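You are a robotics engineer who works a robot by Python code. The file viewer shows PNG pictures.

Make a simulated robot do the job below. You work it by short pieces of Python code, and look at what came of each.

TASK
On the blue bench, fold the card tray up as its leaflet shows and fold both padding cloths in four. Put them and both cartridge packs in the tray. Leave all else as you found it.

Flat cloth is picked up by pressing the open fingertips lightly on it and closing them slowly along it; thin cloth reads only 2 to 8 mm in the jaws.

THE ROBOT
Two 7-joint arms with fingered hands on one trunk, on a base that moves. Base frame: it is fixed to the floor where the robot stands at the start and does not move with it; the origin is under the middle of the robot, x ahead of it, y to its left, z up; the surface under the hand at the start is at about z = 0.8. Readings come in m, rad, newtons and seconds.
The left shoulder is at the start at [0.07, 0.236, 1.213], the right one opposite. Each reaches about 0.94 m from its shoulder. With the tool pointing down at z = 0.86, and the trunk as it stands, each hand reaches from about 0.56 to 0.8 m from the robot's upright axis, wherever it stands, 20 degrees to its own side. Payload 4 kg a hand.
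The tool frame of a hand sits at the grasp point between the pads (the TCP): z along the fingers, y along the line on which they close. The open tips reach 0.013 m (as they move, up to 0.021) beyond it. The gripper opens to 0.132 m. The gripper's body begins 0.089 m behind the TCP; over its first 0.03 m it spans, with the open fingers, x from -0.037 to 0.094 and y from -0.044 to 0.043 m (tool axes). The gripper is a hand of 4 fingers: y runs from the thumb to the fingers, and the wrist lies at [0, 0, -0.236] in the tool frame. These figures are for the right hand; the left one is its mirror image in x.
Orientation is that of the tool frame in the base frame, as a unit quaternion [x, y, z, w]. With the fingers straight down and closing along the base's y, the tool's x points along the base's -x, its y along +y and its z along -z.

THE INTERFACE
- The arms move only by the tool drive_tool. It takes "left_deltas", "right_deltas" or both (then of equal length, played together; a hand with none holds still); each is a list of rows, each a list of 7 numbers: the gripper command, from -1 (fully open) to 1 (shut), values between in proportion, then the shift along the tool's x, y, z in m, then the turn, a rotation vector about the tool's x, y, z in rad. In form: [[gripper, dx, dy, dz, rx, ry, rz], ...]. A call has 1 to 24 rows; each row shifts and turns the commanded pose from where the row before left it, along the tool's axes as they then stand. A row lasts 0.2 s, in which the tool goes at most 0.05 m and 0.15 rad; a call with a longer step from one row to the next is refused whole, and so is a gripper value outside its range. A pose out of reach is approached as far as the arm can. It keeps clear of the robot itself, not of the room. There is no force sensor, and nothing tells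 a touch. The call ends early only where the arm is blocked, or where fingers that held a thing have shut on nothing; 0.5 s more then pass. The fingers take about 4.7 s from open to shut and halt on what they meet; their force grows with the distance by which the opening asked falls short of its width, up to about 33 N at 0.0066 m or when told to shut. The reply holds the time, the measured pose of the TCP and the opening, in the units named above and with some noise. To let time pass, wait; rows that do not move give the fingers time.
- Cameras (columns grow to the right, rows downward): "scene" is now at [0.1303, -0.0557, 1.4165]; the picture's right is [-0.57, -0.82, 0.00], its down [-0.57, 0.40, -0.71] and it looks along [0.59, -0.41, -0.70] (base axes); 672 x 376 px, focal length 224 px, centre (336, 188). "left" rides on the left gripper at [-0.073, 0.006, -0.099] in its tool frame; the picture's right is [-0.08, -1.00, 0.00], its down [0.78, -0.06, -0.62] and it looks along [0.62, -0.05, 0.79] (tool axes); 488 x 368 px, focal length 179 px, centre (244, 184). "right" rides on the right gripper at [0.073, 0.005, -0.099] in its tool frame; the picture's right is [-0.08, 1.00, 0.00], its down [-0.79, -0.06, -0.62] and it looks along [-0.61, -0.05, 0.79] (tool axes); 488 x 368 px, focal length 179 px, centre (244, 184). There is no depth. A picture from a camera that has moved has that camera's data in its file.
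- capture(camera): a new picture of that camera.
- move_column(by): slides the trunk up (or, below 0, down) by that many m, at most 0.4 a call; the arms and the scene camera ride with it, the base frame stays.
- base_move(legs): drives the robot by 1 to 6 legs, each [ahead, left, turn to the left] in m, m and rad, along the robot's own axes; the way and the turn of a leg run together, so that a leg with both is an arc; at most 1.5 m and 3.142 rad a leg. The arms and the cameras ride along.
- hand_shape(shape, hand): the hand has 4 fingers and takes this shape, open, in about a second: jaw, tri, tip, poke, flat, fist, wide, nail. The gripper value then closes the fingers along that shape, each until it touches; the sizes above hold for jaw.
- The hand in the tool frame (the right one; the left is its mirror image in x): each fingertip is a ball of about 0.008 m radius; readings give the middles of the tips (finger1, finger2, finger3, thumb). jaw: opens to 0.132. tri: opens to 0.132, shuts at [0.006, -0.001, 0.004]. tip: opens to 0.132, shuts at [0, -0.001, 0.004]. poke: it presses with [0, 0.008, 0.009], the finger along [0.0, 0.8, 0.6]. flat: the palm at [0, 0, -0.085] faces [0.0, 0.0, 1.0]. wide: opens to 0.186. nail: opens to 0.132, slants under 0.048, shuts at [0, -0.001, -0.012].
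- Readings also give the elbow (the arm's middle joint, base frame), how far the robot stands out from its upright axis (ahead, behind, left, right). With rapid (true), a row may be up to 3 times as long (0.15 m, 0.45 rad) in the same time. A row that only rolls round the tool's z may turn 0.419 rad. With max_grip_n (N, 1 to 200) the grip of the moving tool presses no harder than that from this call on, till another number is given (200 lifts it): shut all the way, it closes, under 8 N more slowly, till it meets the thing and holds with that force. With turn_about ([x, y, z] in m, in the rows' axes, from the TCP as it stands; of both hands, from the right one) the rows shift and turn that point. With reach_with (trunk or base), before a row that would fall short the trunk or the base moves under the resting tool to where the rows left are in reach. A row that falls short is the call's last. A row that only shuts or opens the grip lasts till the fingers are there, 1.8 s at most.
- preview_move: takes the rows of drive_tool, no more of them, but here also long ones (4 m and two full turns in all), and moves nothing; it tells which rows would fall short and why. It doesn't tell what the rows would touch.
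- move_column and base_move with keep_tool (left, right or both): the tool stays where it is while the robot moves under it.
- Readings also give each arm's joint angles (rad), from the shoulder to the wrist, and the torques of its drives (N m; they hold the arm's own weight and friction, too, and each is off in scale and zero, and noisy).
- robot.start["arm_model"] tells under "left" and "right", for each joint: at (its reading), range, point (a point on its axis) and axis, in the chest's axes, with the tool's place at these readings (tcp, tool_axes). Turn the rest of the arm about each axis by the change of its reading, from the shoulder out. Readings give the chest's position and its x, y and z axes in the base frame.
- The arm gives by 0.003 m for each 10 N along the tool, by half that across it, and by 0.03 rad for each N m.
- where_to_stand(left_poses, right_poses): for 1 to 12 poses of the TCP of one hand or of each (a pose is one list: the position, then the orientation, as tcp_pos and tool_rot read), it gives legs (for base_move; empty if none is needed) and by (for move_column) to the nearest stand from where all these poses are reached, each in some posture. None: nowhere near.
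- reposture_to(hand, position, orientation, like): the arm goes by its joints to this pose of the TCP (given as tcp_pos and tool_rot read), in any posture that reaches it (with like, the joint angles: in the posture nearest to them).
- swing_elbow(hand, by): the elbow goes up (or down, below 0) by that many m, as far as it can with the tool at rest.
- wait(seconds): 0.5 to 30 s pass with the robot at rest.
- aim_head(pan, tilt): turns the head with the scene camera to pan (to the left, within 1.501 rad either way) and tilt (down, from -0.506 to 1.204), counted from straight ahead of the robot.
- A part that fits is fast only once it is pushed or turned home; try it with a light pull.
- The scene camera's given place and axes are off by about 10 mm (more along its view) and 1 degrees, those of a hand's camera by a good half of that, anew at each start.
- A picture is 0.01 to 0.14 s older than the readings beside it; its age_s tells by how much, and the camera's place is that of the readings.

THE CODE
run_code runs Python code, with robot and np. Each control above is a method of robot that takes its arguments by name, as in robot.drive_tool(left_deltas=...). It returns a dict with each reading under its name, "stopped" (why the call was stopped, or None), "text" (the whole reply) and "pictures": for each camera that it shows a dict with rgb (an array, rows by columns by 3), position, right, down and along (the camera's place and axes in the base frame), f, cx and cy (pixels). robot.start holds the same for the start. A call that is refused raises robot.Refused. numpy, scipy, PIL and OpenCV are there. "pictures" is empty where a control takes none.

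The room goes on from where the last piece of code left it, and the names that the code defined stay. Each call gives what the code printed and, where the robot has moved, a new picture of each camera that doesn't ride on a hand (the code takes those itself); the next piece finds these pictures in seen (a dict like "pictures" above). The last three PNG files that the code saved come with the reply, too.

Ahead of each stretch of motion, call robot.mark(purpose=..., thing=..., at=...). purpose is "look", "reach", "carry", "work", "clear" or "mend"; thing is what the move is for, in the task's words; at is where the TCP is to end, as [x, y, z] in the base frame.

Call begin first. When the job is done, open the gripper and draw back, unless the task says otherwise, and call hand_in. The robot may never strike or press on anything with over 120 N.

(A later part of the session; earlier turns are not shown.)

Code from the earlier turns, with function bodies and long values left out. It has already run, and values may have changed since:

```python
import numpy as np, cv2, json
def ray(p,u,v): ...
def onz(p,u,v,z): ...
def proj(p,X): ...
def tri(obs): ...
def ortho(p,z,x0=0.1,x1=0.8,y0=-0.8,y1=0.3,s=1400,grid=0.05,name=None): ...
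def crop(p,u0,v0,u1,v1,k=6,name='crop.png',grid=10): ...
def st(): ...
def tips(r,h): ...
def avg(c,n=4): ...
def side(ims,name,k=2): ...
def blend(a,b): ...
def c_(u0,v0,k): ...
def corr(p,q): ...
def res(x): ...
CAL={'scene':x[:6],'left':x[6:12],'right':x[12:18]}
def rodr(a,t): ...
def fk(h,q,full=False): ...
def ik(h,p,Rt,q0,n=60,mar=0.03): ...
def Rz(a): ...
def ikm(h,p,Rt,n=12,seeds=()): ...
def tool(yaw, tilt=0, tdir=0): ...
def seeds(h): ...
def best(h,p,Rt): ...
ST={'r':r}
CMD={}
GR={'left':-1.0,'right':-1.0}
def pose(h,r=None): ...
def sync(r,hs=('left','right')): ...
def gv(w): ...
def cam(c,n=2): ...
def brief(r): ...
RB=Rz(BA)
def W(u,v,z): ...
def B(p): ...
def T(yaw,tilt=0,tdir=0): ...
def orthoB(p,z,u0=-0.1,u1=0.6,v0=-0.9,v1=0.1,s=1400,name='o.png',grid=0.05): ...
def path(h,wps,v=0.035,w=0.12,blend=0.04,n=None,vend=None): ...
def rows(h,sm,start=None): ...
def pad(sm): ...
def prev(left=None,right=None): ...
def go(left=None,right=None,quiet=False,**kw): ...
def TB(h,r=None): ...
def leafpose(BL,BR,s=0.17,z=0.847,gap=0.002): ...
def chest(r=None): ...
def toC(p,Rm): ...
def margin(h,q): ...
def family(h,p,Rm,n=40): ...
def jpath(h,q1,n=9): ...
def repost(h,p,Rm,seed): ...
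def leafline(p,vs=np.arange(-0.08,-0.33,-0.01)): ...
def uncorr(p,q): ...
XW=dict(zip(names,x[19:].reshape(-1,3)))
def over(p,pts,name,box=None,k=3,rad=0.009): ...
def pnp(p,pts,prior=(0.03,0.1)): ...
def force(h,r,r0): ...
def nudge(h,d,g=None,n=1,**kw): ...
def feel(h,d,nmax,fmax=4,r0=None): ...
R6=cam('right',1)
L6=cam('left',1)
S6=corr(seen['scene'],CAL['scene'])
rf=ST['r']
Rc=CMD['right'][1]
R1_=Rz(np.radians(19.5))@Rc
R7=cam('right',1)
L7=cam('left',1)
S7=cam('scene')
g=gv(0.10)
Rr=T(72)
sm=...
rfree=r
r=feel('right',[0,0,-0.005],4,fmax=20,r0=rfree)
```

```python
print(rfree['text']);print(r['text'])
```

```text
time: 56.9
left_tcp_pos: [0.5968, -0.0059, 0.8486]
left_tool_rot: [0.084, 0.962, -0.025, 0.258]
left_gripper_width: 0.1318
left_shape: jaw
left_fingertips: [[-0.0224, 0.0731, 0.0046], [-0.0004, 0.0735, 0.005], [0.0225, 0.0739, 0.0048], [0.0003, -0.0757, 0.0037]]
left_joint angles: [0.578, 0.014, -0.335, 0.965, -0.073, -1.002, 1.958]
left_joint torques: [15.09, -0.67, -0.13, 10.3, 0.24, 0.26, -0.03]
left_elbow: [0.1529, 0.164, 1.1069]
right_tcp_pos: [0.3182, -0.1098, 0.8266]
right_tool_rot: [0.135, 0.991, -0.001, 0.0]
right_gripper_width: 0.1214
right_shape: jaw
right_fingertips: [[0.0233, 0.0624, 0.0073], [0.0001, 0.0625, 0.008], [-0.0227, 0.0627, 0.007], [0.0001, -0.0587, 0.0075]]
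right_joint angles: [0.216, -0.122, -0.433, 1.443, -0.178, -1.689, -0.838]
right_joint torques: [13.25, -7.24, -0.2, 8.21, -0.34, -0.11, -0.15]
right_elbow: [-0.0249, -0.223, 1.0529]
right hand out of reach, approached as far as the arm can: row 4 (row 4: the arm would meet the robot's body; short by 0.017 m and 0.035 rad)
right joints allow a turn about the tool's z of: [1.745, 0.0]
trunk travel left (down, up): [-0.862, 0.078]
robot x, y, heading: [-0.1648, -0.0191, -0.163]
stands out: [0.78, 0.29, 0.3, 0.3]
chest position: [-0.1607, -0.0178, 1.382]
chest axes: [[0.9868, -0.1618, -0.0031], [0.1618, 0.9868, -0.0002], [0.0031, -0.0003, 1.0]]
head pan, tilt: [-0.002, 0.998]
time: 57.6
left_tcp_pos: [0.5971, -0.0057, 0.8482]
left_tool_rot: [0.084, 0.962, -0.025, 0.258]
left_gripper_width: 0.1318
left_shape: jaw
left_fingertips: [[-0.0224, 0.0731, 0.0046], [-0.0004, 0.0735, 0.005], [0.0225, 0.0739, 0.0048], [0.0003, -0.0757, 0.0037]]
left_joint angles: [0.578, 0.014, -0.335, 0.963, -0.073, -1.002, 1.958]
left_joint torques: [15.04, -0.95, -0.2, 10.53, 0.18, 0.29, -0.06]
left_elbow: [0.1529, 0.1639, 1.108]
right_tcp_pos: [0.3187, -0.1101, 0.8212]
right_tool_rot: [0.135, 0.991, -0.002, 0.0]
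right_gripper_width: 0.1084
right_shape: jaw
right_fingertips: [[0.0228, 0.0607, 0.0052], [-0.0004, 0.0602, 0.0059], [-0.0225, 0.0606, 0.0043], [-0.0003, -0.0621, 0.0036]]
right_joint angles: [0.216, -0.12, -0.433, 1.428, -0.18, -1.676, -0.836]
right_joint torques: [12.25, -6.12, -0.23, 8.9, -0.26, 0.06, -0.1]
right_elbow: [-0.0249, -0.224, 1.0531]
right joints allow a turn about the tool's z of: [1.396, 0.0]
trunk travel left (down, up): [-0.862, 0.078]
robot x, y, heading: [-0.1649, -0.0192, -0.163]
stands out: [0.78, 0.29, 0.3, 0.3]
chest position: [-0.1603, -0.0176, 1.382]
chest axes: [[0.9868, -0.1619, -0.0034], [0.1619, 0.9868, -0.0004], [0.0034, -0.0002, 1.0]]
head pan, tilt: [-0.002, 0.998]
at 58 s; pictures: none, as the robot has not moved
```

```python
def notes(r): return [l for l in r['text'].split('\n') if ':' not in l[:32] or l.startswith(('right hand','left hand','stopped'))]
def go(left=None,right=None,quiet=False,check=True,**kw):
    sm,n=pad({'left':left,'right':right});nc=int(np.ceil(n/24));m=int(np.ceil(n/nc))
    if check and n>2:
        idx=np.unique(np.linspace(0,n-1,min(n,24)).round().astype(int))
        pv=robot.preview_move(**{h+'_deltas':rows(h,[s[i] for i in idx]) for h,s in sm.items()})
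        if 'short' in pv['text'].replace('no row would fall short','').replace('none would fall short',''):
            raise RuntimeError('preview: '+pv['text'])
    for i in range(0,n,m):
        r=robot.drive_tool(**{h+'_deltas':rows(h,s[i:i+m]) for h,s in sm.items()},**kw)
        ST['r']=r
        for h,s in sm.items():
            e=s[i:i+m][-1];CMD[h]=(e[0],e[1]);GR[h]=e[2]
        if r['stopped'] or 'out of reach' in r['text'] or 'short by' in r['text']:
            brief(r);sync(r,list(sm));raise RuntimeError('cut short: %s %s'%(r['stopped'],notes(r)))
    if not quiet:brief(r)
    return r
sync(r,['right'])
robot.mark(purpose='reach',thing='card tray',at=list(map(float,W(0.205,-0.245,0.81))))
r=robot.move_column(by=0.075,keep_tool='both');ST['r']=r;brief(r);print(notes(r),B(r['right_elbow']),B(r['left_elbow']))
r=robot.swing_elbow(hand='right',by=0.09);ST['r']=r;brief(r);print(notes(r),B(r['right_elbow']))
sync(r)
sm=path('right',[(W(0.19,-0.26,0.826),T(74),g),(W(0.205,-0.245,0.821),Rr,g)],blend=0.015,n=5)
prev(right=sm);
```

```text
t 59.2 stopped None
left [ 0.5978 -0.0067  0.8476] err mm [-0.1 -0.6  0.6] rot [-0.003 -0.002 -0.001] w 0.1318 q [ 0.68 -0.03 -0.39  0.56 -0.05 -0.71  1.98] tau [15.52, -1.32, -0.57, 10.18, 0.19, 0.16, 0.02]
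right [ 0.3189 -0.1098  0.821 ] err mm [ 0.2  0.3 -0.2] rot [-0.002  0.    -0.   ] w 0.0993 q [ 0.24 -0.11 -0.48  1.19 -0.08 -1.46 -0.89] tau [12.48, -6.0, -0.34, 8.44, -0.23, -0.03, -0.09]
[] [-0.1737 -0.4689  1.1302] [-0.0428 -0.0745  1.2062]
t 61.6 stopped None
left [ 0.5981 -0.007   0.848 ] err mm [ 0.2 -0.9  1. ] rot [-0.003 -0.002 -0.001] w 0.1318 q [ 0.69 -0.04 -0.39  0.55 -0.05 -0.71  1.98] tau [15.5, -0.69, -0.59, 10.23, 0.28, 0.18, -0.03]
right [ 0.3197 -0.1098  0.8218] err mm [1.  0.3 0.6] rot [ 0.007 -0.005  0.   ] w 0.1006 q [ 0.78  0.09 -1.23  0.95 -1.17 -0.74  0.66] tau [16.16, -3.79, 4.53, 3.65, -0.47, -0.1, -0.19]
[] [-0.0329 -0.5249  1.217 ]
every row is in reach
right fingertips at the last pose, as now bent (base frame): [[0.399, -0.006, 0.815], [0.419, -0.016, 0.815], [0.44, -0.026, 0.815], [0.365, -0.12, 0.816]]
at 62 s; pictures: scene
```

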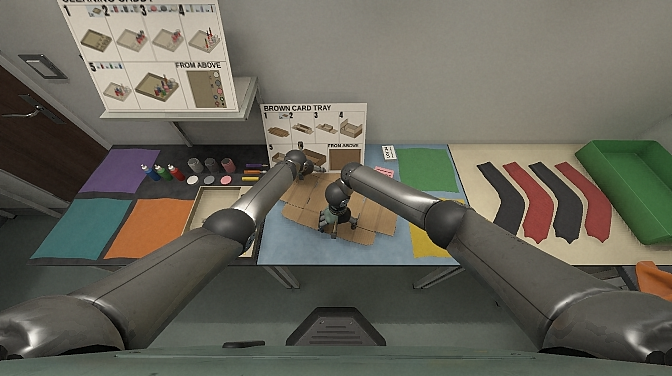

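```python
robot.mark(purpose='work',thing='card tray (slide it out from under the leaflet)',at=list(map(float,W(0.175,-0.25,0.81))))
r=go(right=sm);rfree=r
print(r['right_fingertips'])
def feel(h,d,nmax,fmax=4,r0=None,dmax=1.5,emax=99):
    r0=r0 or ST['r']
    for i in range(nmax):
        r=nudge(h,d);F=force(h,r,r0);df=(np.array(r[h+'_fingertips'])-np.array(r0[h+'_fingertips']))*1000
        e=RB.T@(pose(h,r)[0]-CMD[h][0])*1000
        print(np.round(B(CMD[h][0]),4),'err',np.round(e,1),'F',np.round(F,1),'tips',np.round(df,1).tolist(),r['stopped'])
        dn=np.array(d)/np.linalg.norm(d)
        if -F@dn>fmax or np.abs(df).max()>dmax or r['stopped'] or -e@dn>emax:break
    return r
r=feel('right',[0,0,-0.005],5,fmax=17,r0=rfree,dmax=5,emax=6)
R8=cam('right',1);rp=r
r=nudge('right',[-0.03,-0.007,0],n=4);brief(r);print(force('right',r,rp))
R9=cam('right',1);L9=cam('left',1);side([R8['rgb'],R9['rgb']],'a.png');side([L7['rgb'],L9['rgb']],'b.png')
```

```text
t 64.2 stopped None
left [ 0.5981 -0.0063  0.8477] err mm [ 0.   0.7 -0.3] rot [0. 0. 0.] w 0.1318 q [ 0.68 -0.03 -0.39  0.56 -0.05 -0.71  1.98] tau [15.85, -1.57, -0.48, 10.2, 0.16, 0.15, -0.03]
right [ 0.3931 -0.0668  0.8194] err mm [ 0.1  0.6 -1.6] rot [0.002 0.01  0.003] w 0.1001 q [ 0.73 -0.22 -0.65  0.46 -0.64 -1.1  -0.04] tau [18.09, -6.26, 0.89, 6.51, -0.11, 0.13, -0.05]
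[[0.0227, 0.0576, 0.0049], [0.0004, 0.0585, 0.0047], [-0.0226, 0.0586, 0.0048], [0.0002, -0.0587, 0.0042]]
[ 0.205 -0.245  0.816] err [ 1.2  0.9 -0.6] F [0.2 0.7 4.2] tips [[0.2, 1.4, -0.8], [0.0, 0.0, 0.0], [-0.6, 0.2, 0.1], [0.0, 0.0, 0.0]] None
[ 0.205 -0.245  0.811] err [2.8 2.  2.1] F [0.5 0.7 8.2] tips [[-0.1, 0.4, -0.3], [0.0, 0.0, 0.0], [-0.7, -0.3, 0.3], [0.0, 0.0, 0.0]] None
[ 0.205 -0.245  0.806] err [4.2 3.3 6.4] F [-1.4 -0.2 17.9] tips [[-0.1, 0.4, -0.3], [0.0, 0.0, 0.0], [-0.7, -0.3, 0.3], [-0.1, -1.8, -1.6]] None
t 67.3 stopped None
left [ 0.597  -0.0059  0.8487] err mm [-1.1  1.1  0.7] rot [ 0.001 -0.     0.002] w 0.1318 q [ 0.68 -0.04 -0.39  0.56 -0.04 -0.71  1.98] tau [16.25, -1.56, -0.51, 9.66, 0.21, 0.35, -0.09]
right [ 0.3661 -0.0682  0.8137] err mm [3.8 1.3 7.7] rot [ 0.006 -0.01  -0.001] w 0.1001 q [ 0.62 -0.14 -0.69  0.69 -0.74 -1.15  0.09] tau [8.6, -2.28, -0.02, 0.86, -0.46, -0.2, -0.04]
[ 3.4081  1.3818 -1.5134]
at 67 s; pictures: scene, a.png, b.png
```

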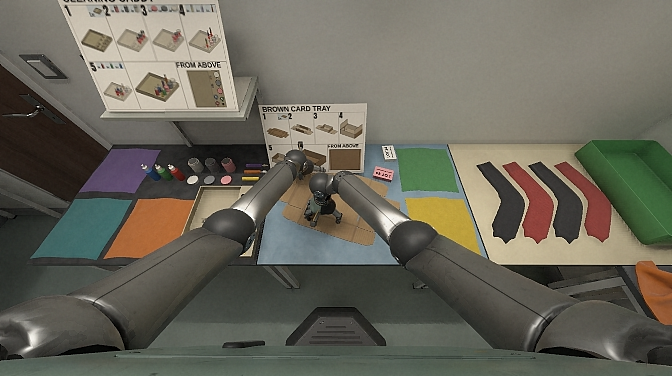

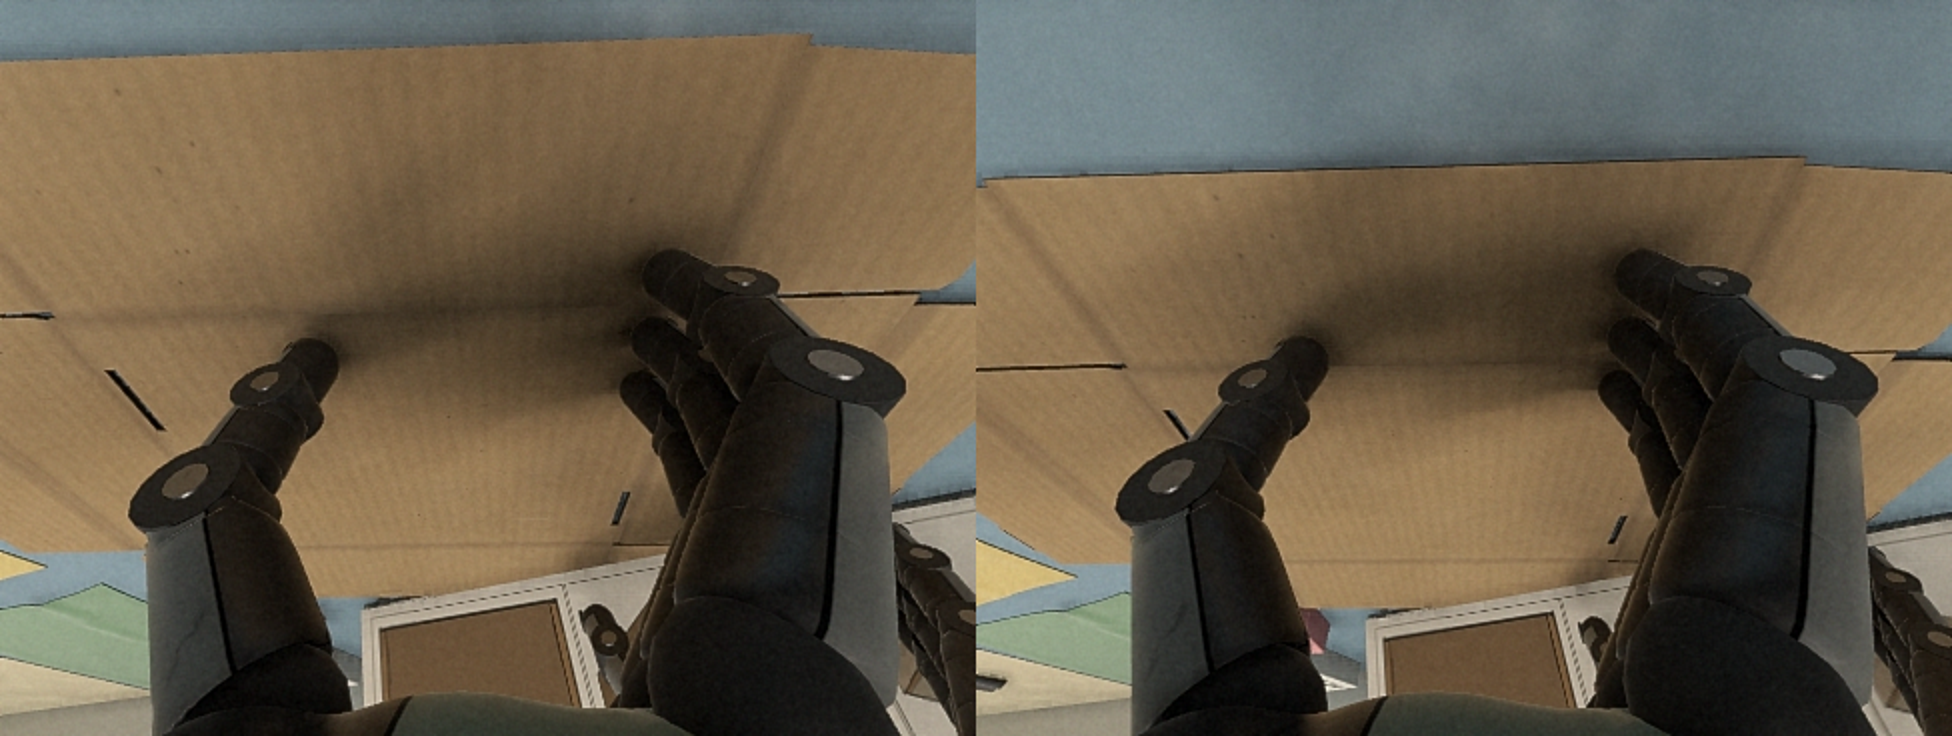

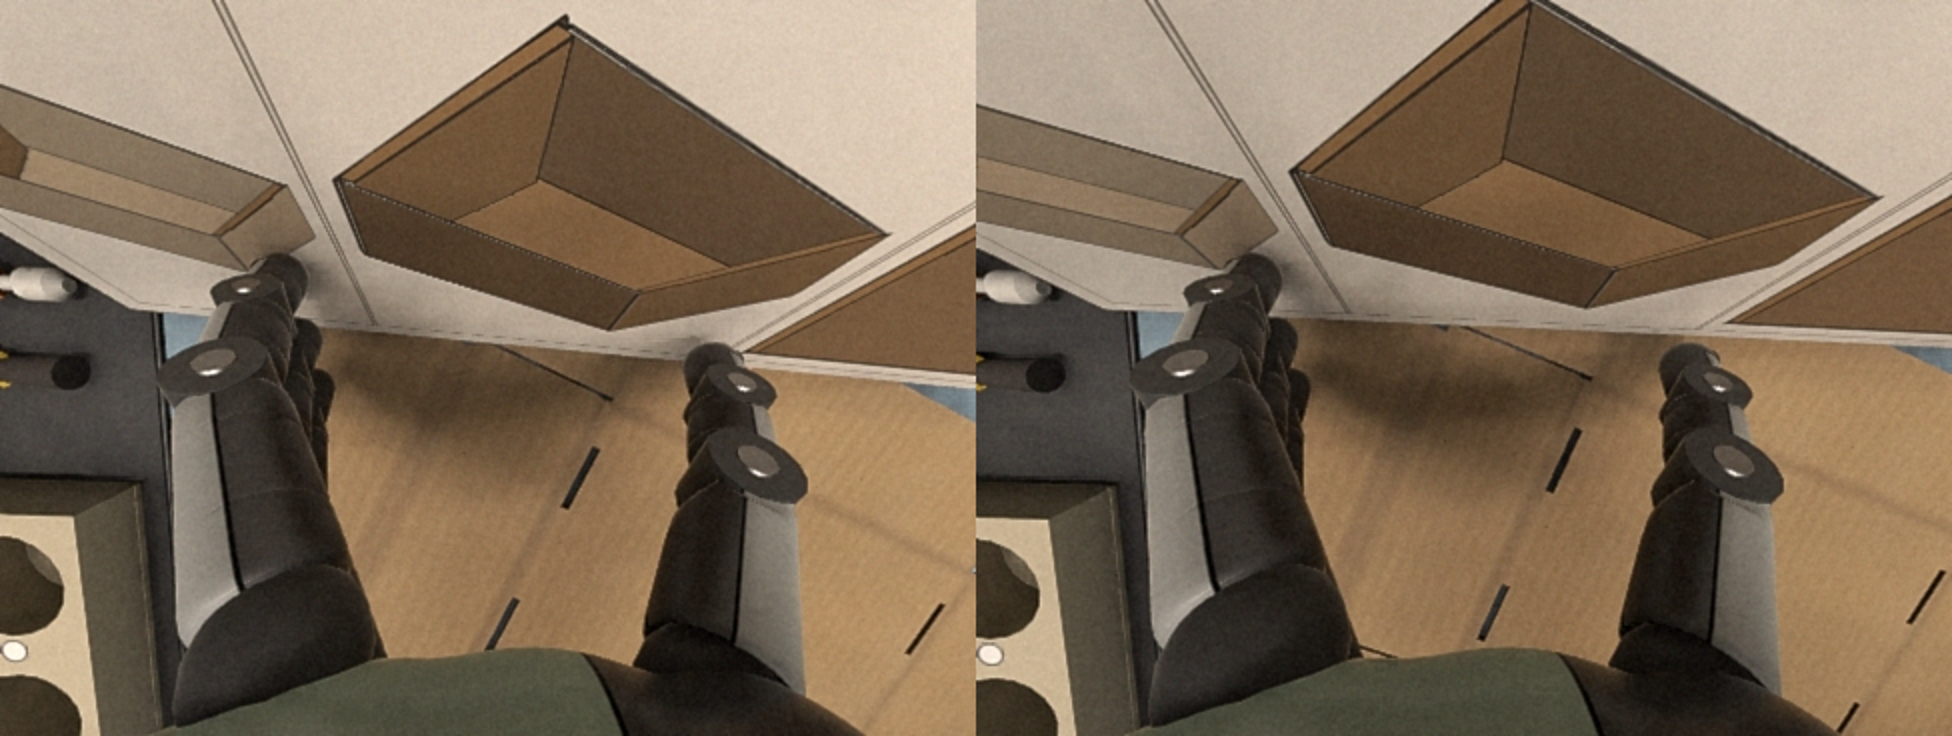

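```python
def bright(p,gam=0.55):
    q=dict(p);q['rgb']=(255*(p['rgb']/255.)**gam).astype(np.uint8);return q
crop(bright(R8),110,150,200,230,k=12,name='a.png');crop(bright(R8),300,110,400,220,k=10,name='b.png');crop(bright(L6),280,250,480,368,k=7,name='c.png');
```

```text
at 67 s; pictures: a.png, b.png, c.png
```

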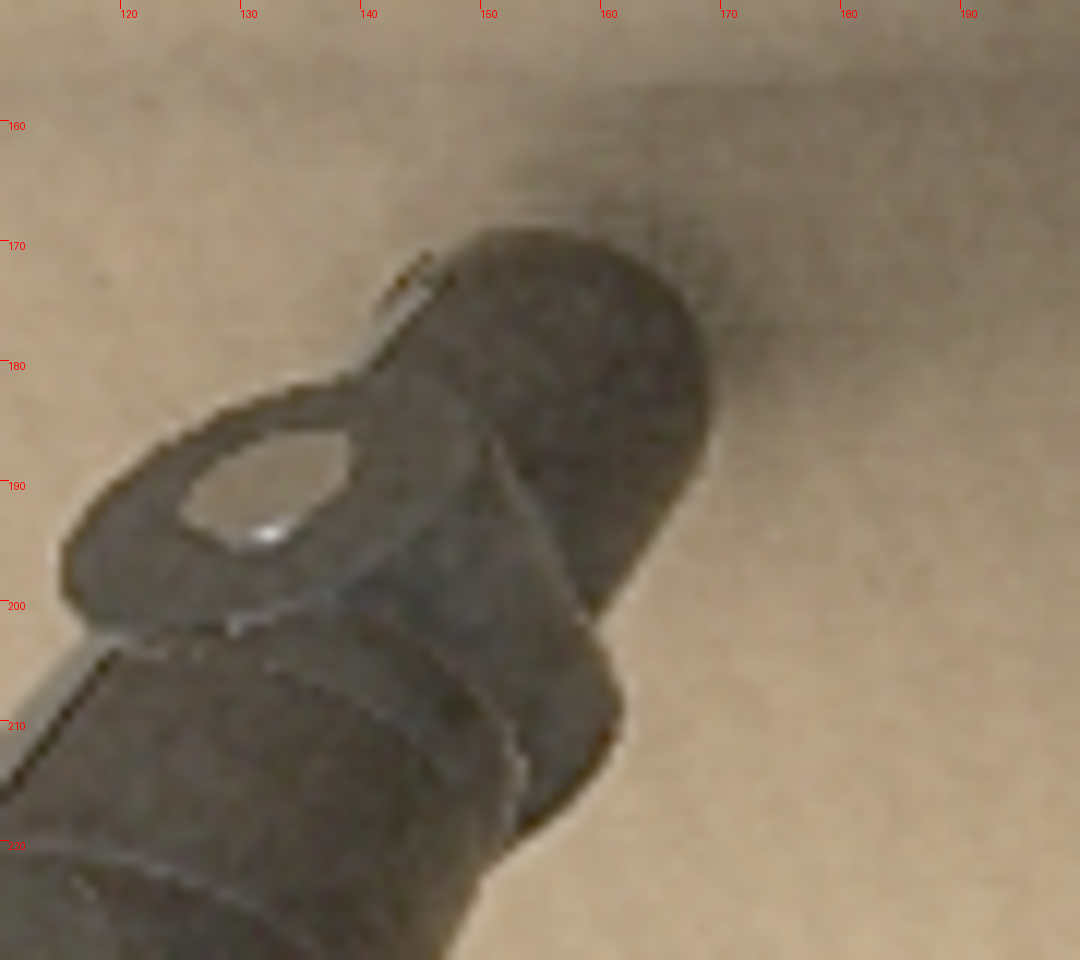

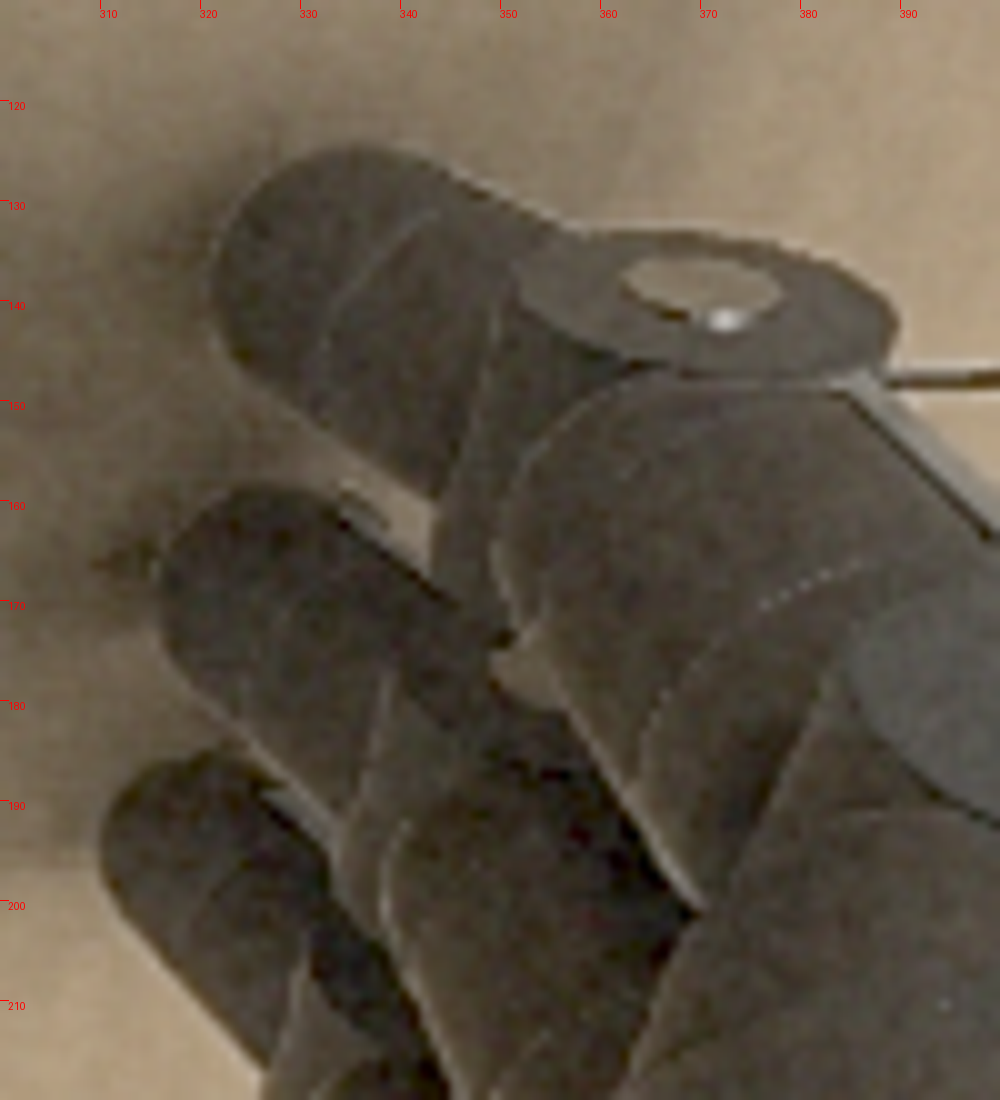

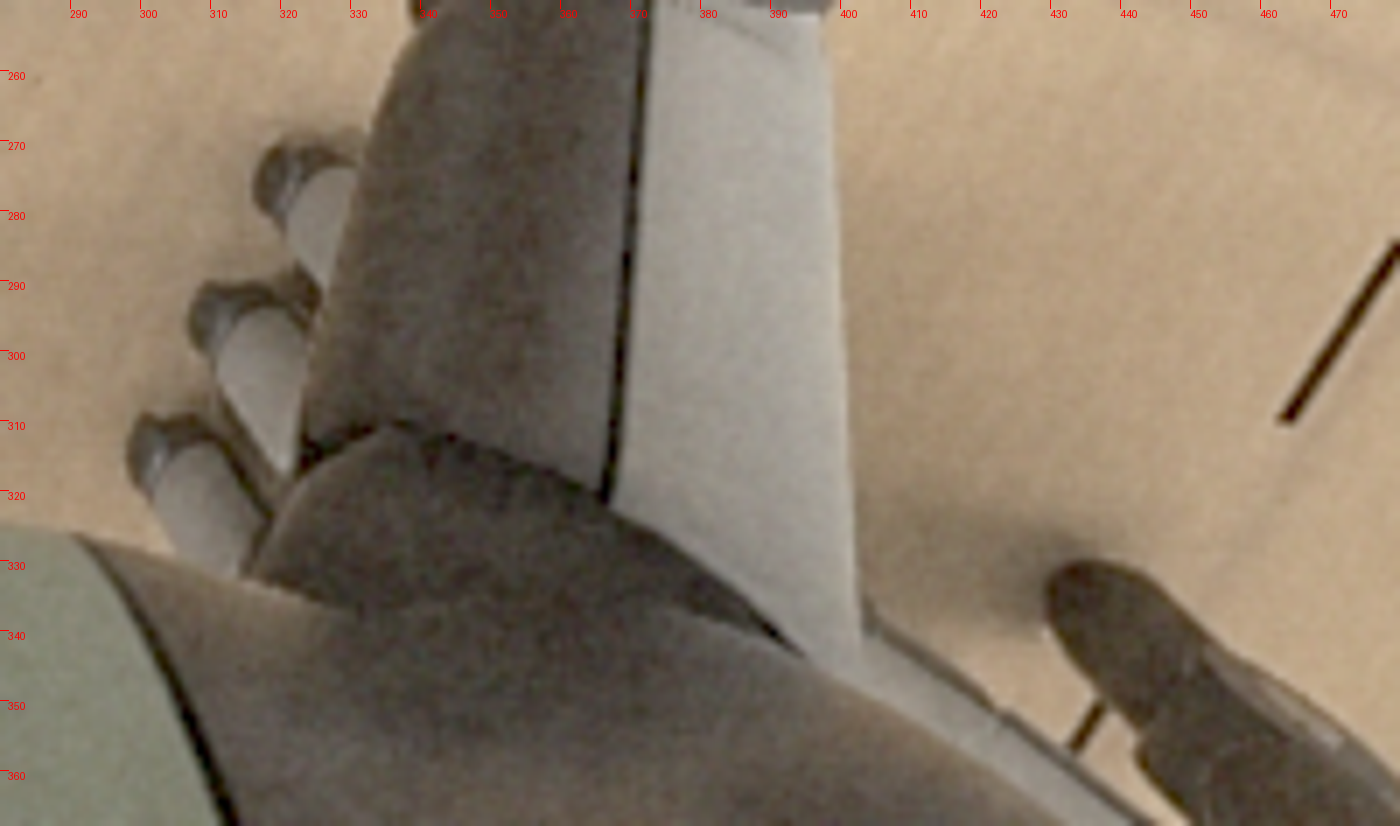

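```python
def BF(c,az):
    # blank frame -> function (a,l,z) to world; az = azimuth of the long axis in the bench frame
    t=np.radians(az);lh=np.array([np.cos(t),np.sin(t)]);ah=np.array([np.sin(t),-np.cos(t)])
    return lambda a,l,z: W(*(np.array(c)+a*ah+l*lh),z)
F_=BF((0.267,-0.287),70.5)
robot.mark(purpose='reach',thing='card tray near long wall',at=list(map(float,F_(-0.12,0.02,0.815))))
p=CMD['right'][0].copy();p[2]=0.83
g=gv(0.095)
sm=path('right',[(p,CMD['right'][1],GR['right']),(F_(-0.12,0.02,0.842),T(-19.5),g)],blend=0.01,w=0.14)
r=go(right=sm)
R10=cam('right');L10=cam('left',1)
over(bright(R10,0.7),tips(r,'right'),'a.png')
print(TB('right'))
```

```text
t 71.4 stopped None
left [ 0.5982 -0.0062  0.848 ] err mm [0.1 0.8 0. ] rot [ 0.     0.002 -0.   ] w 0.1318 q [ 0.68 -0.03 -0.39  0.56 -0.05 -0.71  1.98] tau [15.29, -1.22, -0.41, 10.05, 0.3, 0.17, -0.02]
right [ 0.3514 -0.0443  0.84  ] err mm [-0.5 -0.8 -2. ] rot [-0.003  0.005 -0.004] w 0.0962 q [ 0.49 -0.18 -0.57  0.9  -0.65 -1.37  1.57] tau [16.41, -8.53, 0.66, 7.91, -0.32, 0.0, -0.08]
[[ 0.2202 -0.2262  0.834 ]
 [ 0.2132 -0.2477  0.8351]
 [ 0.2047 -0.2699  0.8352]
 [ 0.1058 -0.2092  0.8368]]
at 71 s; pictures: scene, a.png
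```

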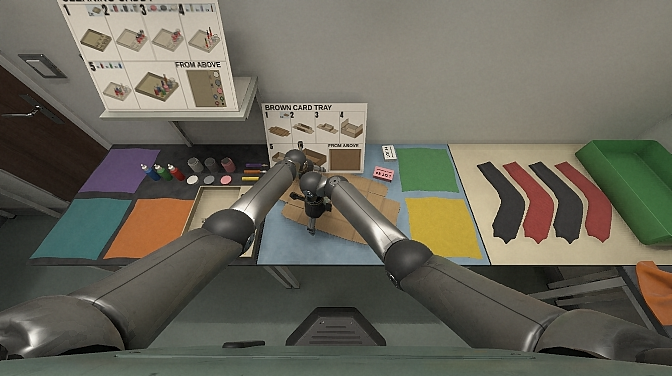

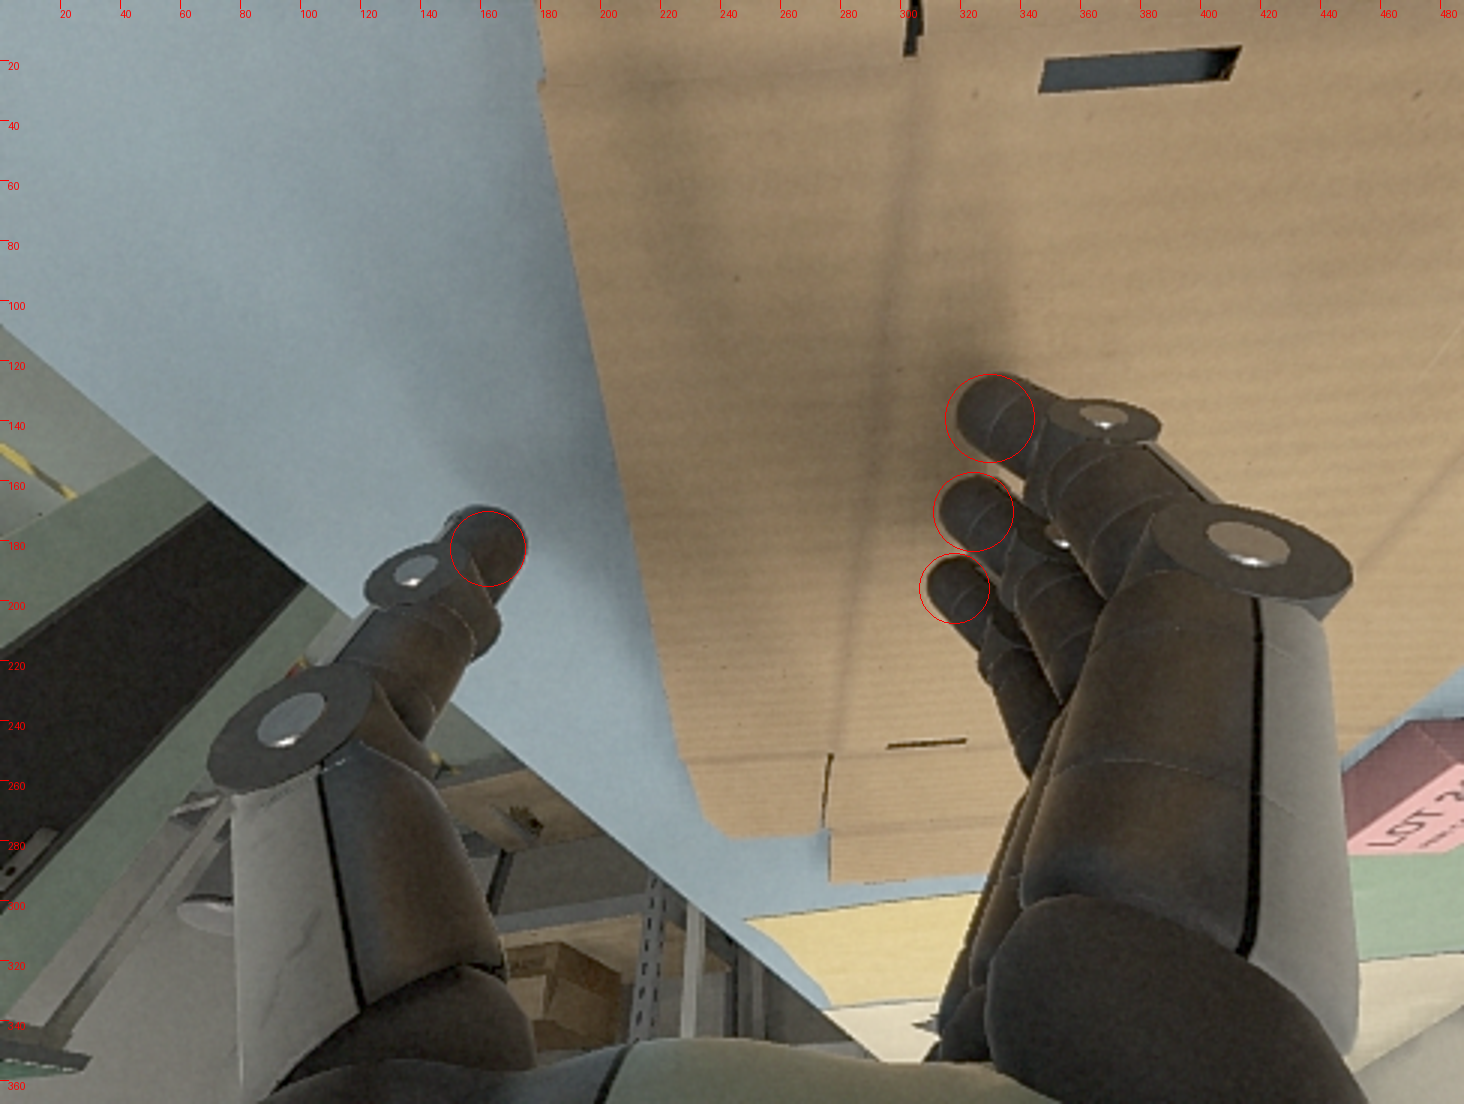

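```python
def orthoF(p,z,c,az,a0=-0.2,a1=0.2,l0=-0.3,l1=0.3,s=2400,name='o.png',grid=0.02):
    Rf=RB@Rz(np.radians(az-90));O=W(c[0],c[1],0)
    q=dict(p);q['position']=Rf.T@(p['position']-O)
    for k in ('right','down','along'):q[k]=Rf.T@p[k]
    return ortho(q,z,a0,a1,l0,l1,s,grid,name)
orthoF(bright(R10,0.8),0.800,(0.267,-0.287),70.5,a1=0.05,name='a.png');orthoF(bright(R8,0.8),0.800,(0.267,-0.287),70.5,a1=0.05,name='b.png');
```

```text
at 71 s; pictures: a.png, b.png
```

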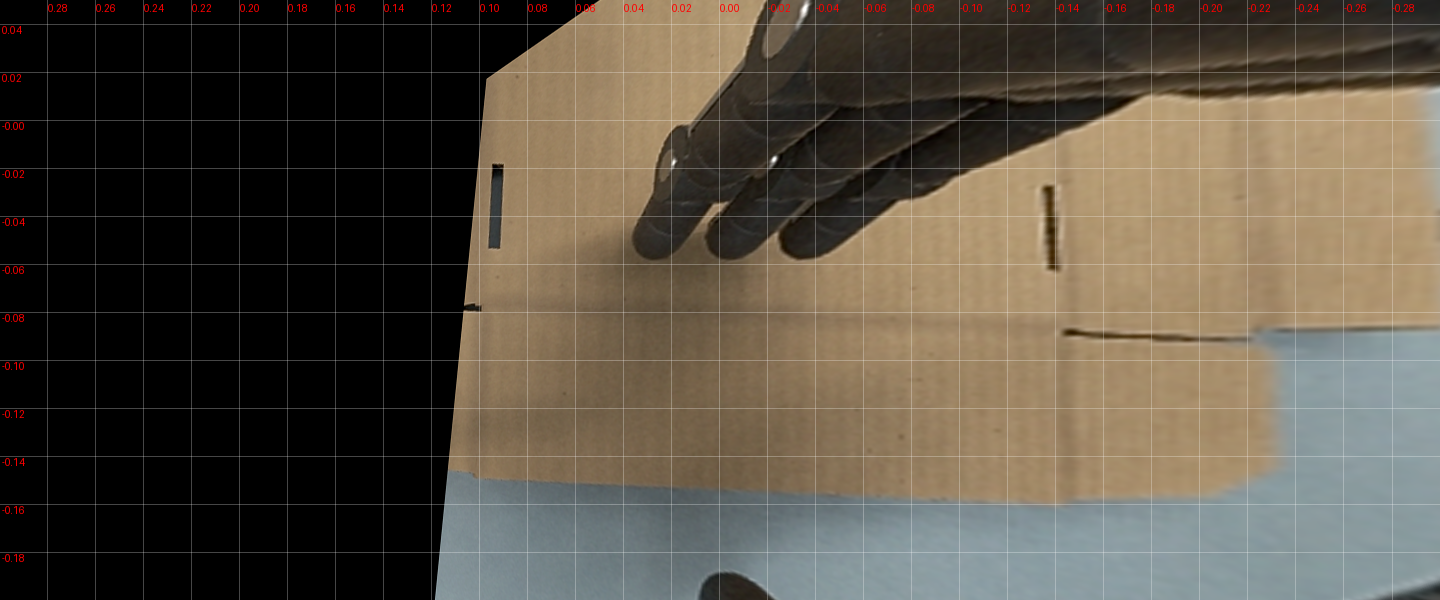

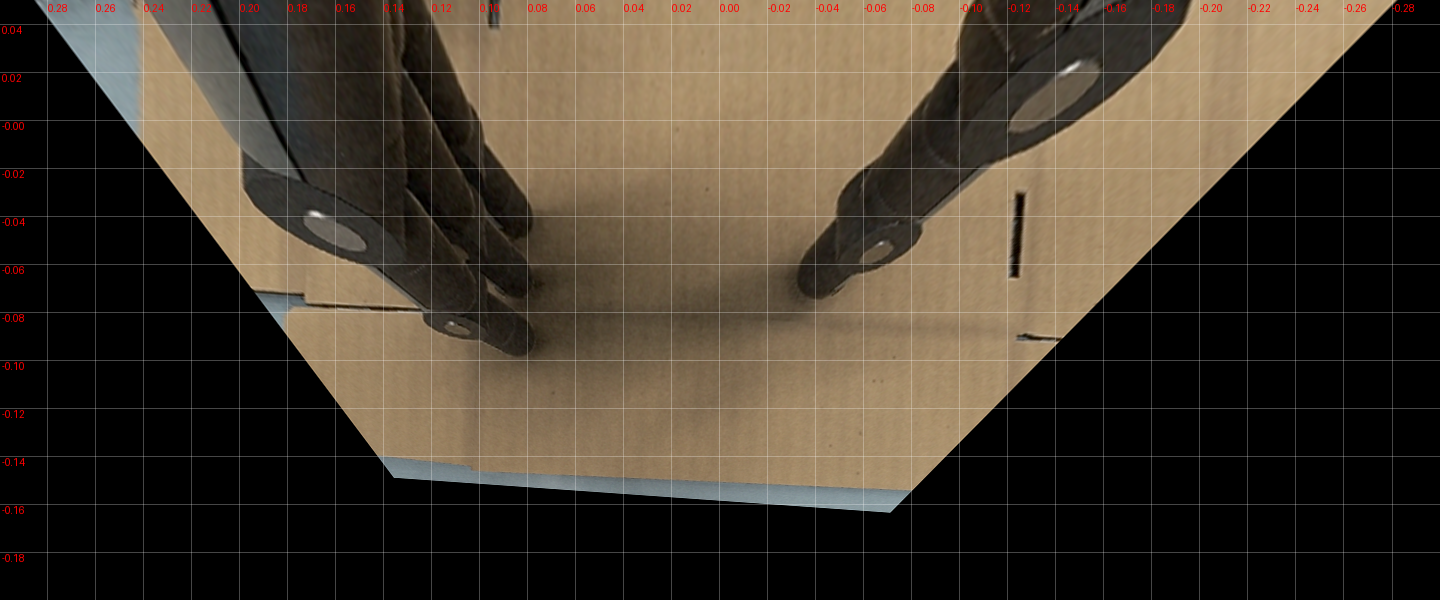

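```python
def tipoff(h,w,which):
    # ball centre in the tool frame at opening w (jaw)
    if which=='thumb': return np.array([0,-(w/2+0.0095),0.004])
    s=1 if h=='right' else -1
    return np.array([{'f1':0.023*s,'f2':0,'f3':-0.023*s}[which],w/2+0.008,0.005])
def at(h,which,P,Rm,w): return (np.array(P)-Rm@tipoff(h,w,which),Rm,gv(w))
def inF(p,c,az):
    return (RB@Rz(np.radians(az-90))).T@(np.asarray(p)-W(c[0],c[1],0))
cF=((0.267,-0.287),70.5)
Rt=T(-21.5,25,-21.5)
robot.mark(purpose='work',thing='card tray near long wall (fold up)',at=list(map(float,F_(-0.09,0.02,0.815))))
r=go(right=path('right',[at('right','thumb',F_(-0.168,0.02,0.815),Rt,0.095)],n=6))
r=feel('right',[0,0,-0.0025],5,fmax=3,dmax=1.0)
print([inF(t,*cF) for t in tips(r,'right')])
R11=cam('right');over(bright(R11,0.7),tips(r,'right'),'a.png')
```

```text
t 72.9 stopped None
left [ 0.598  -0.0062  0.8479] err mm [-0.1  0.8 -0.1] rot [ 0.     0.002 -0.   ] w 0.1318 q [ 0.68 -0.03 -0.39  0.56 -0.05 -0.71  1.98] tau [15.65, -1.28, -0.41, 9.79, 0.27, 0.23, -0.03]
right [ 0.3522 -0.0461  0.8417] err mm [-0.6 -0.1 -1. ] rot [-0.002  0.005 -0.004] w 0.0962 q [ 0.53  0.   -1.22  1.16 -0.26 -1.34  1.81] tau [14.62, -6.77, 4.09, 6.78, 0.3, -0.11, -0.07]
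[ 0.1618 -0.2304  0.8402] err [-0.4  0.4 -1.2] F [ 0.6 -0.2  0.9] tips [[0.0, 0.0, 0.0], [0.0, 0.0, 0.0], [0.0, 0.0, 0.0], [0.0, 0.0, 0.0]] None
[ 0.1618 -0.2304  0.8377] err [-0.4  0.3 -1.6] F [ 0.4 -0.7 -0.5] tips [[0.0, 0.0, 0.0], [0.0, 0.0, 0.0], [0.0, 0.0, 0.0], [0.0, 0.0, 0.0]] None
[ 0.1618 -0.2304  0.8352] err [-0.4  0.  -0.7] F [ 0.1 -0.6  2.2] tips [[0.0, 0.0, 0.0], [0.0, 0.0, 0.0], [0.0, 0.0, 0.0], [-0.6, 0.9, 0.1]] None
[ 0.1618 -0.2304  0.8327] err [-1.1  0.5  0.9] F [-0.6 -0.1  5.9] tips [[0.0, 0.0, 0.0], [0.0, 0.0, 0.0], [0.0, 0.0, 0.0], [0.1, 2.1, 0.5]] None
[array([-0.0655,  0.0395,  0.8512]), array([-0.0661,  0.0169,  0.8524]), array([-0.0673, -0.0069,  0.8523]), array([-0.1684,  0.0203,  0.8071])]
at 75 s; pictures: scene, a.png
```

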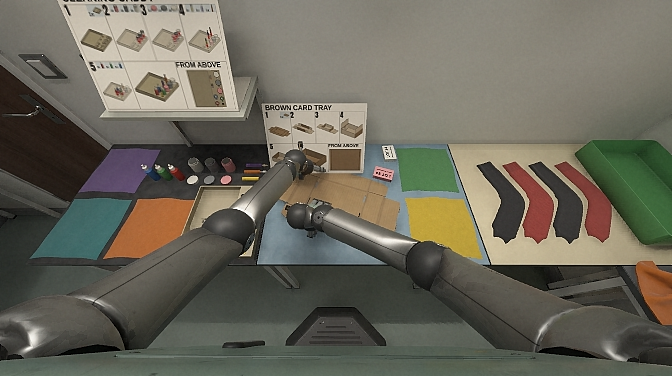

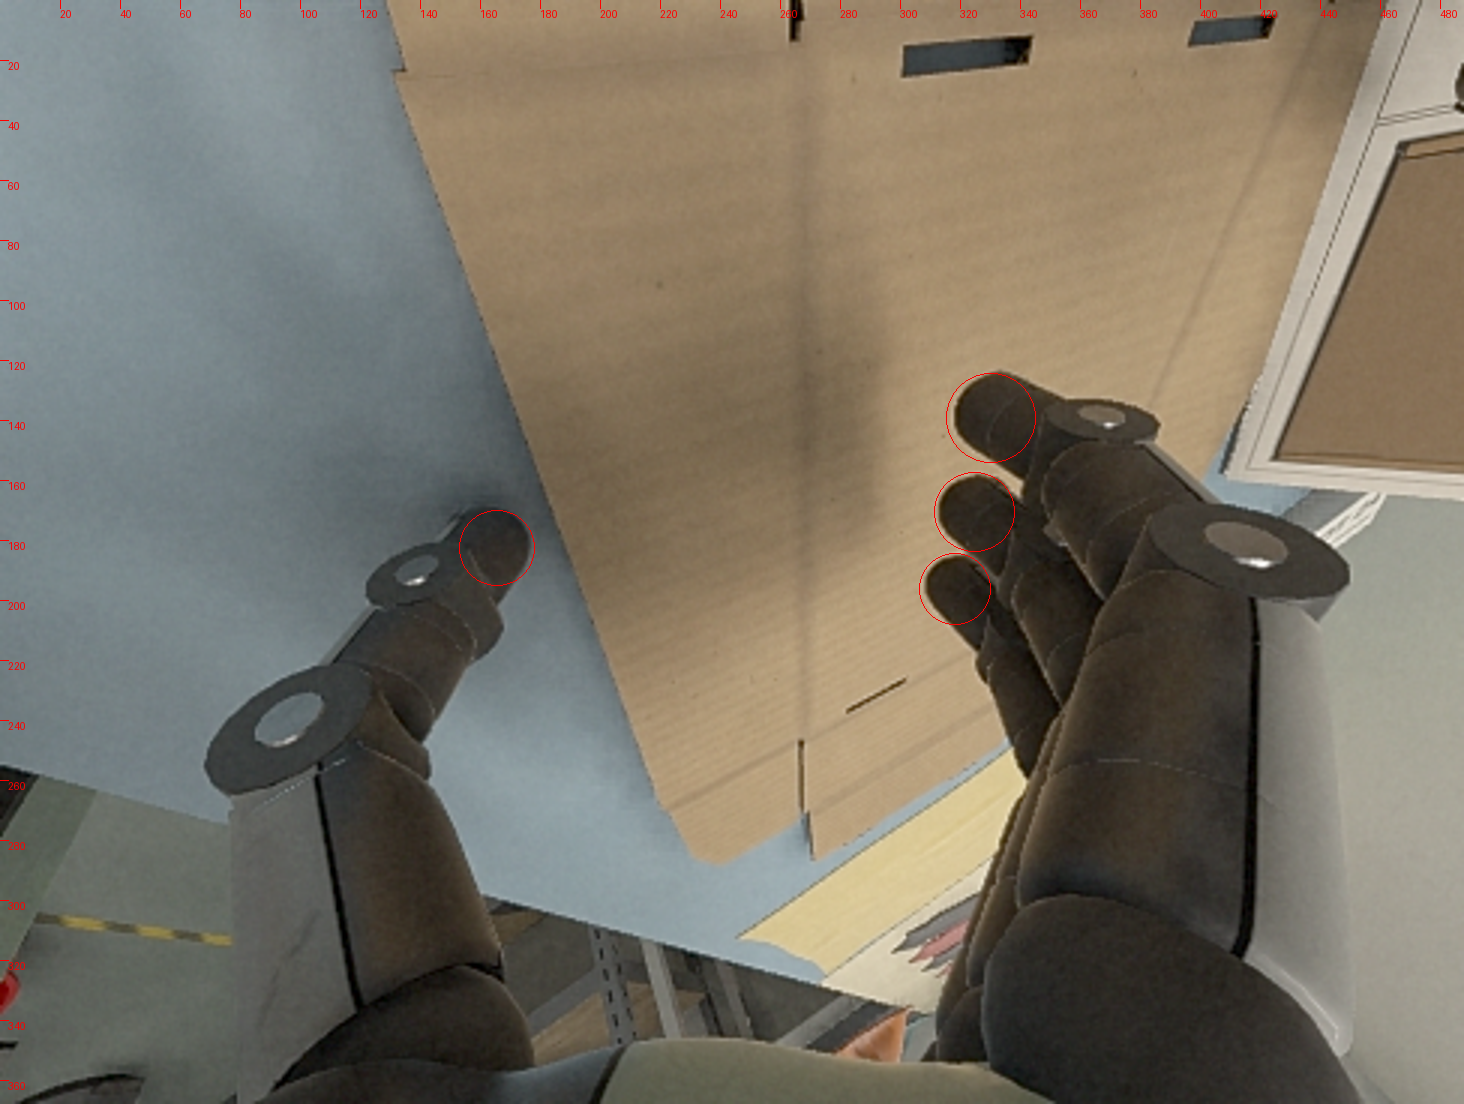

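```python
for k,(u1,u2) in dict(cornerL=((538,82),(392,70)),cornerR=((680,760),(660,808)),slitL=((908,57),(795,42)),slitR=((830,755),(801,740)),slotLn=((1040,92),(903,77)),slotRn=((888,745),(847,712)),yNL=((745,919),(737,939)),innerR=((831,881),(814,859)),spot=((737,278),(660,285))).items():
    X,e=tri([(R10,u1[0]/3,u1[1]/3),(R11,u2[0]/3,u2[1]/3)]);print(k,inF(X,*cF),e)
print(inF(XW['yNL'],*cF))
for z in (0.80,0.805,0.81):print(z,inF(onz(R11,558/3,517/3,z),*cF))
```

```text
cornerL [-0.1502  0.1042  0.7956] [array([-1. , -2.9]), array([1.7, 3.6])]
cornerR [-0.1607 -0.1442  0.7983] [array([ 0.2, -0.8]), array([0.1, 0.9])]
slitL [-0.0793  0.1005  0.8016] [array([ 0.1, -3.1]), array([0.2, 3. ])]
slitR [-0.0888 -0.1426  0.7997] [array([ 0.1, -0.8]), array([0.2, 0.8])]
slotLn [-0.054   0.093   0.8016] [array([ 0.4, -2.5]), array([-0. ,  2.3])]
slotRn [-0.0613 -0.1425  0.7965] [array([ 0. , -0.4]), array([0.1, 0.4])]
yNL [-0.1511 -0.4137  0.7844] [array([ 0.1, -1.3]), array([0.3, 1.4])]
innerR [-0.0853 -0.2983  0.7981] [array([ 0.1, -1.4]), array([0.4, 1.3])]
spot [-0.114   0.0654  0.7992] [array([-0. , -0.9]), array([0.2, 0.9])]
[-0.1349 -0.3485  0.8038]
0.8 [-0.1529  0.0187  0.8   ]
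0.805 [-0.1527  0.0218  0.805 ]
0.81 [-0.1525  0.0248  0.81  ]
at 75 s; pictures: none, as the robot has not moved
```

```python
def dF(da,dl,dz,az=70.5):
    t=np.radians(az);return [da*np.sin(t)+dl*np.cos(t),-da*np.cos(t)+dl*np.sin(t),dz]
r0=ST['r']
p,Rm=CMD['right'];sm=[(p+RB@dF(0.004*(i+1),0,0.002),Rm,GR['right']) for i in range(4)]
r=go(right=sm);print(force('right',r,r0),r['right_fingertips'])
R12=cam('right');L12=cam('left',1);side([bright(R11,0.7)['rgb'],bright(R12,0.7)['rgb']],'a.png');side([L10['rgb'],L12['rgb']],'b.png')
```

```text
t 80.7 stopped None
left [ 0.5977 -0.0058  0.8485] err mm [-0.4  1.2  0.5] rot [ 0.     0.002 -0.   ] w 0.1318 q [ 0.68 -0.03 -0.39  0.56 -0.05 -0.71  1.98] tau [15.48, -1.35, -0.54, 10.17, 0.25, 0.2, -0.02]
right [ 0.3644 -0.0519  0.8348] err mm [-2.4  1.8  0.1] rot [ 0.001  0.016 -0.001] w 0.0967 q [ 0.55 -0.01 -1.2   1.09 -0.27 -1.29  1.78] tau [14.99, -3.84, 3.01, 4.65, 0.68, -0.17, -0.07]
[-3.2198  1.4875 -0.6782] [[0.0229, 0.0556, 0.0057], [0.0003, 0.0562, 0.0047], [-0.0235, 0.0558, 0.0048], [-0.0003, -0.0607, 0.0037]]
at 81 s; pictures: scene, a.png, b.png
```

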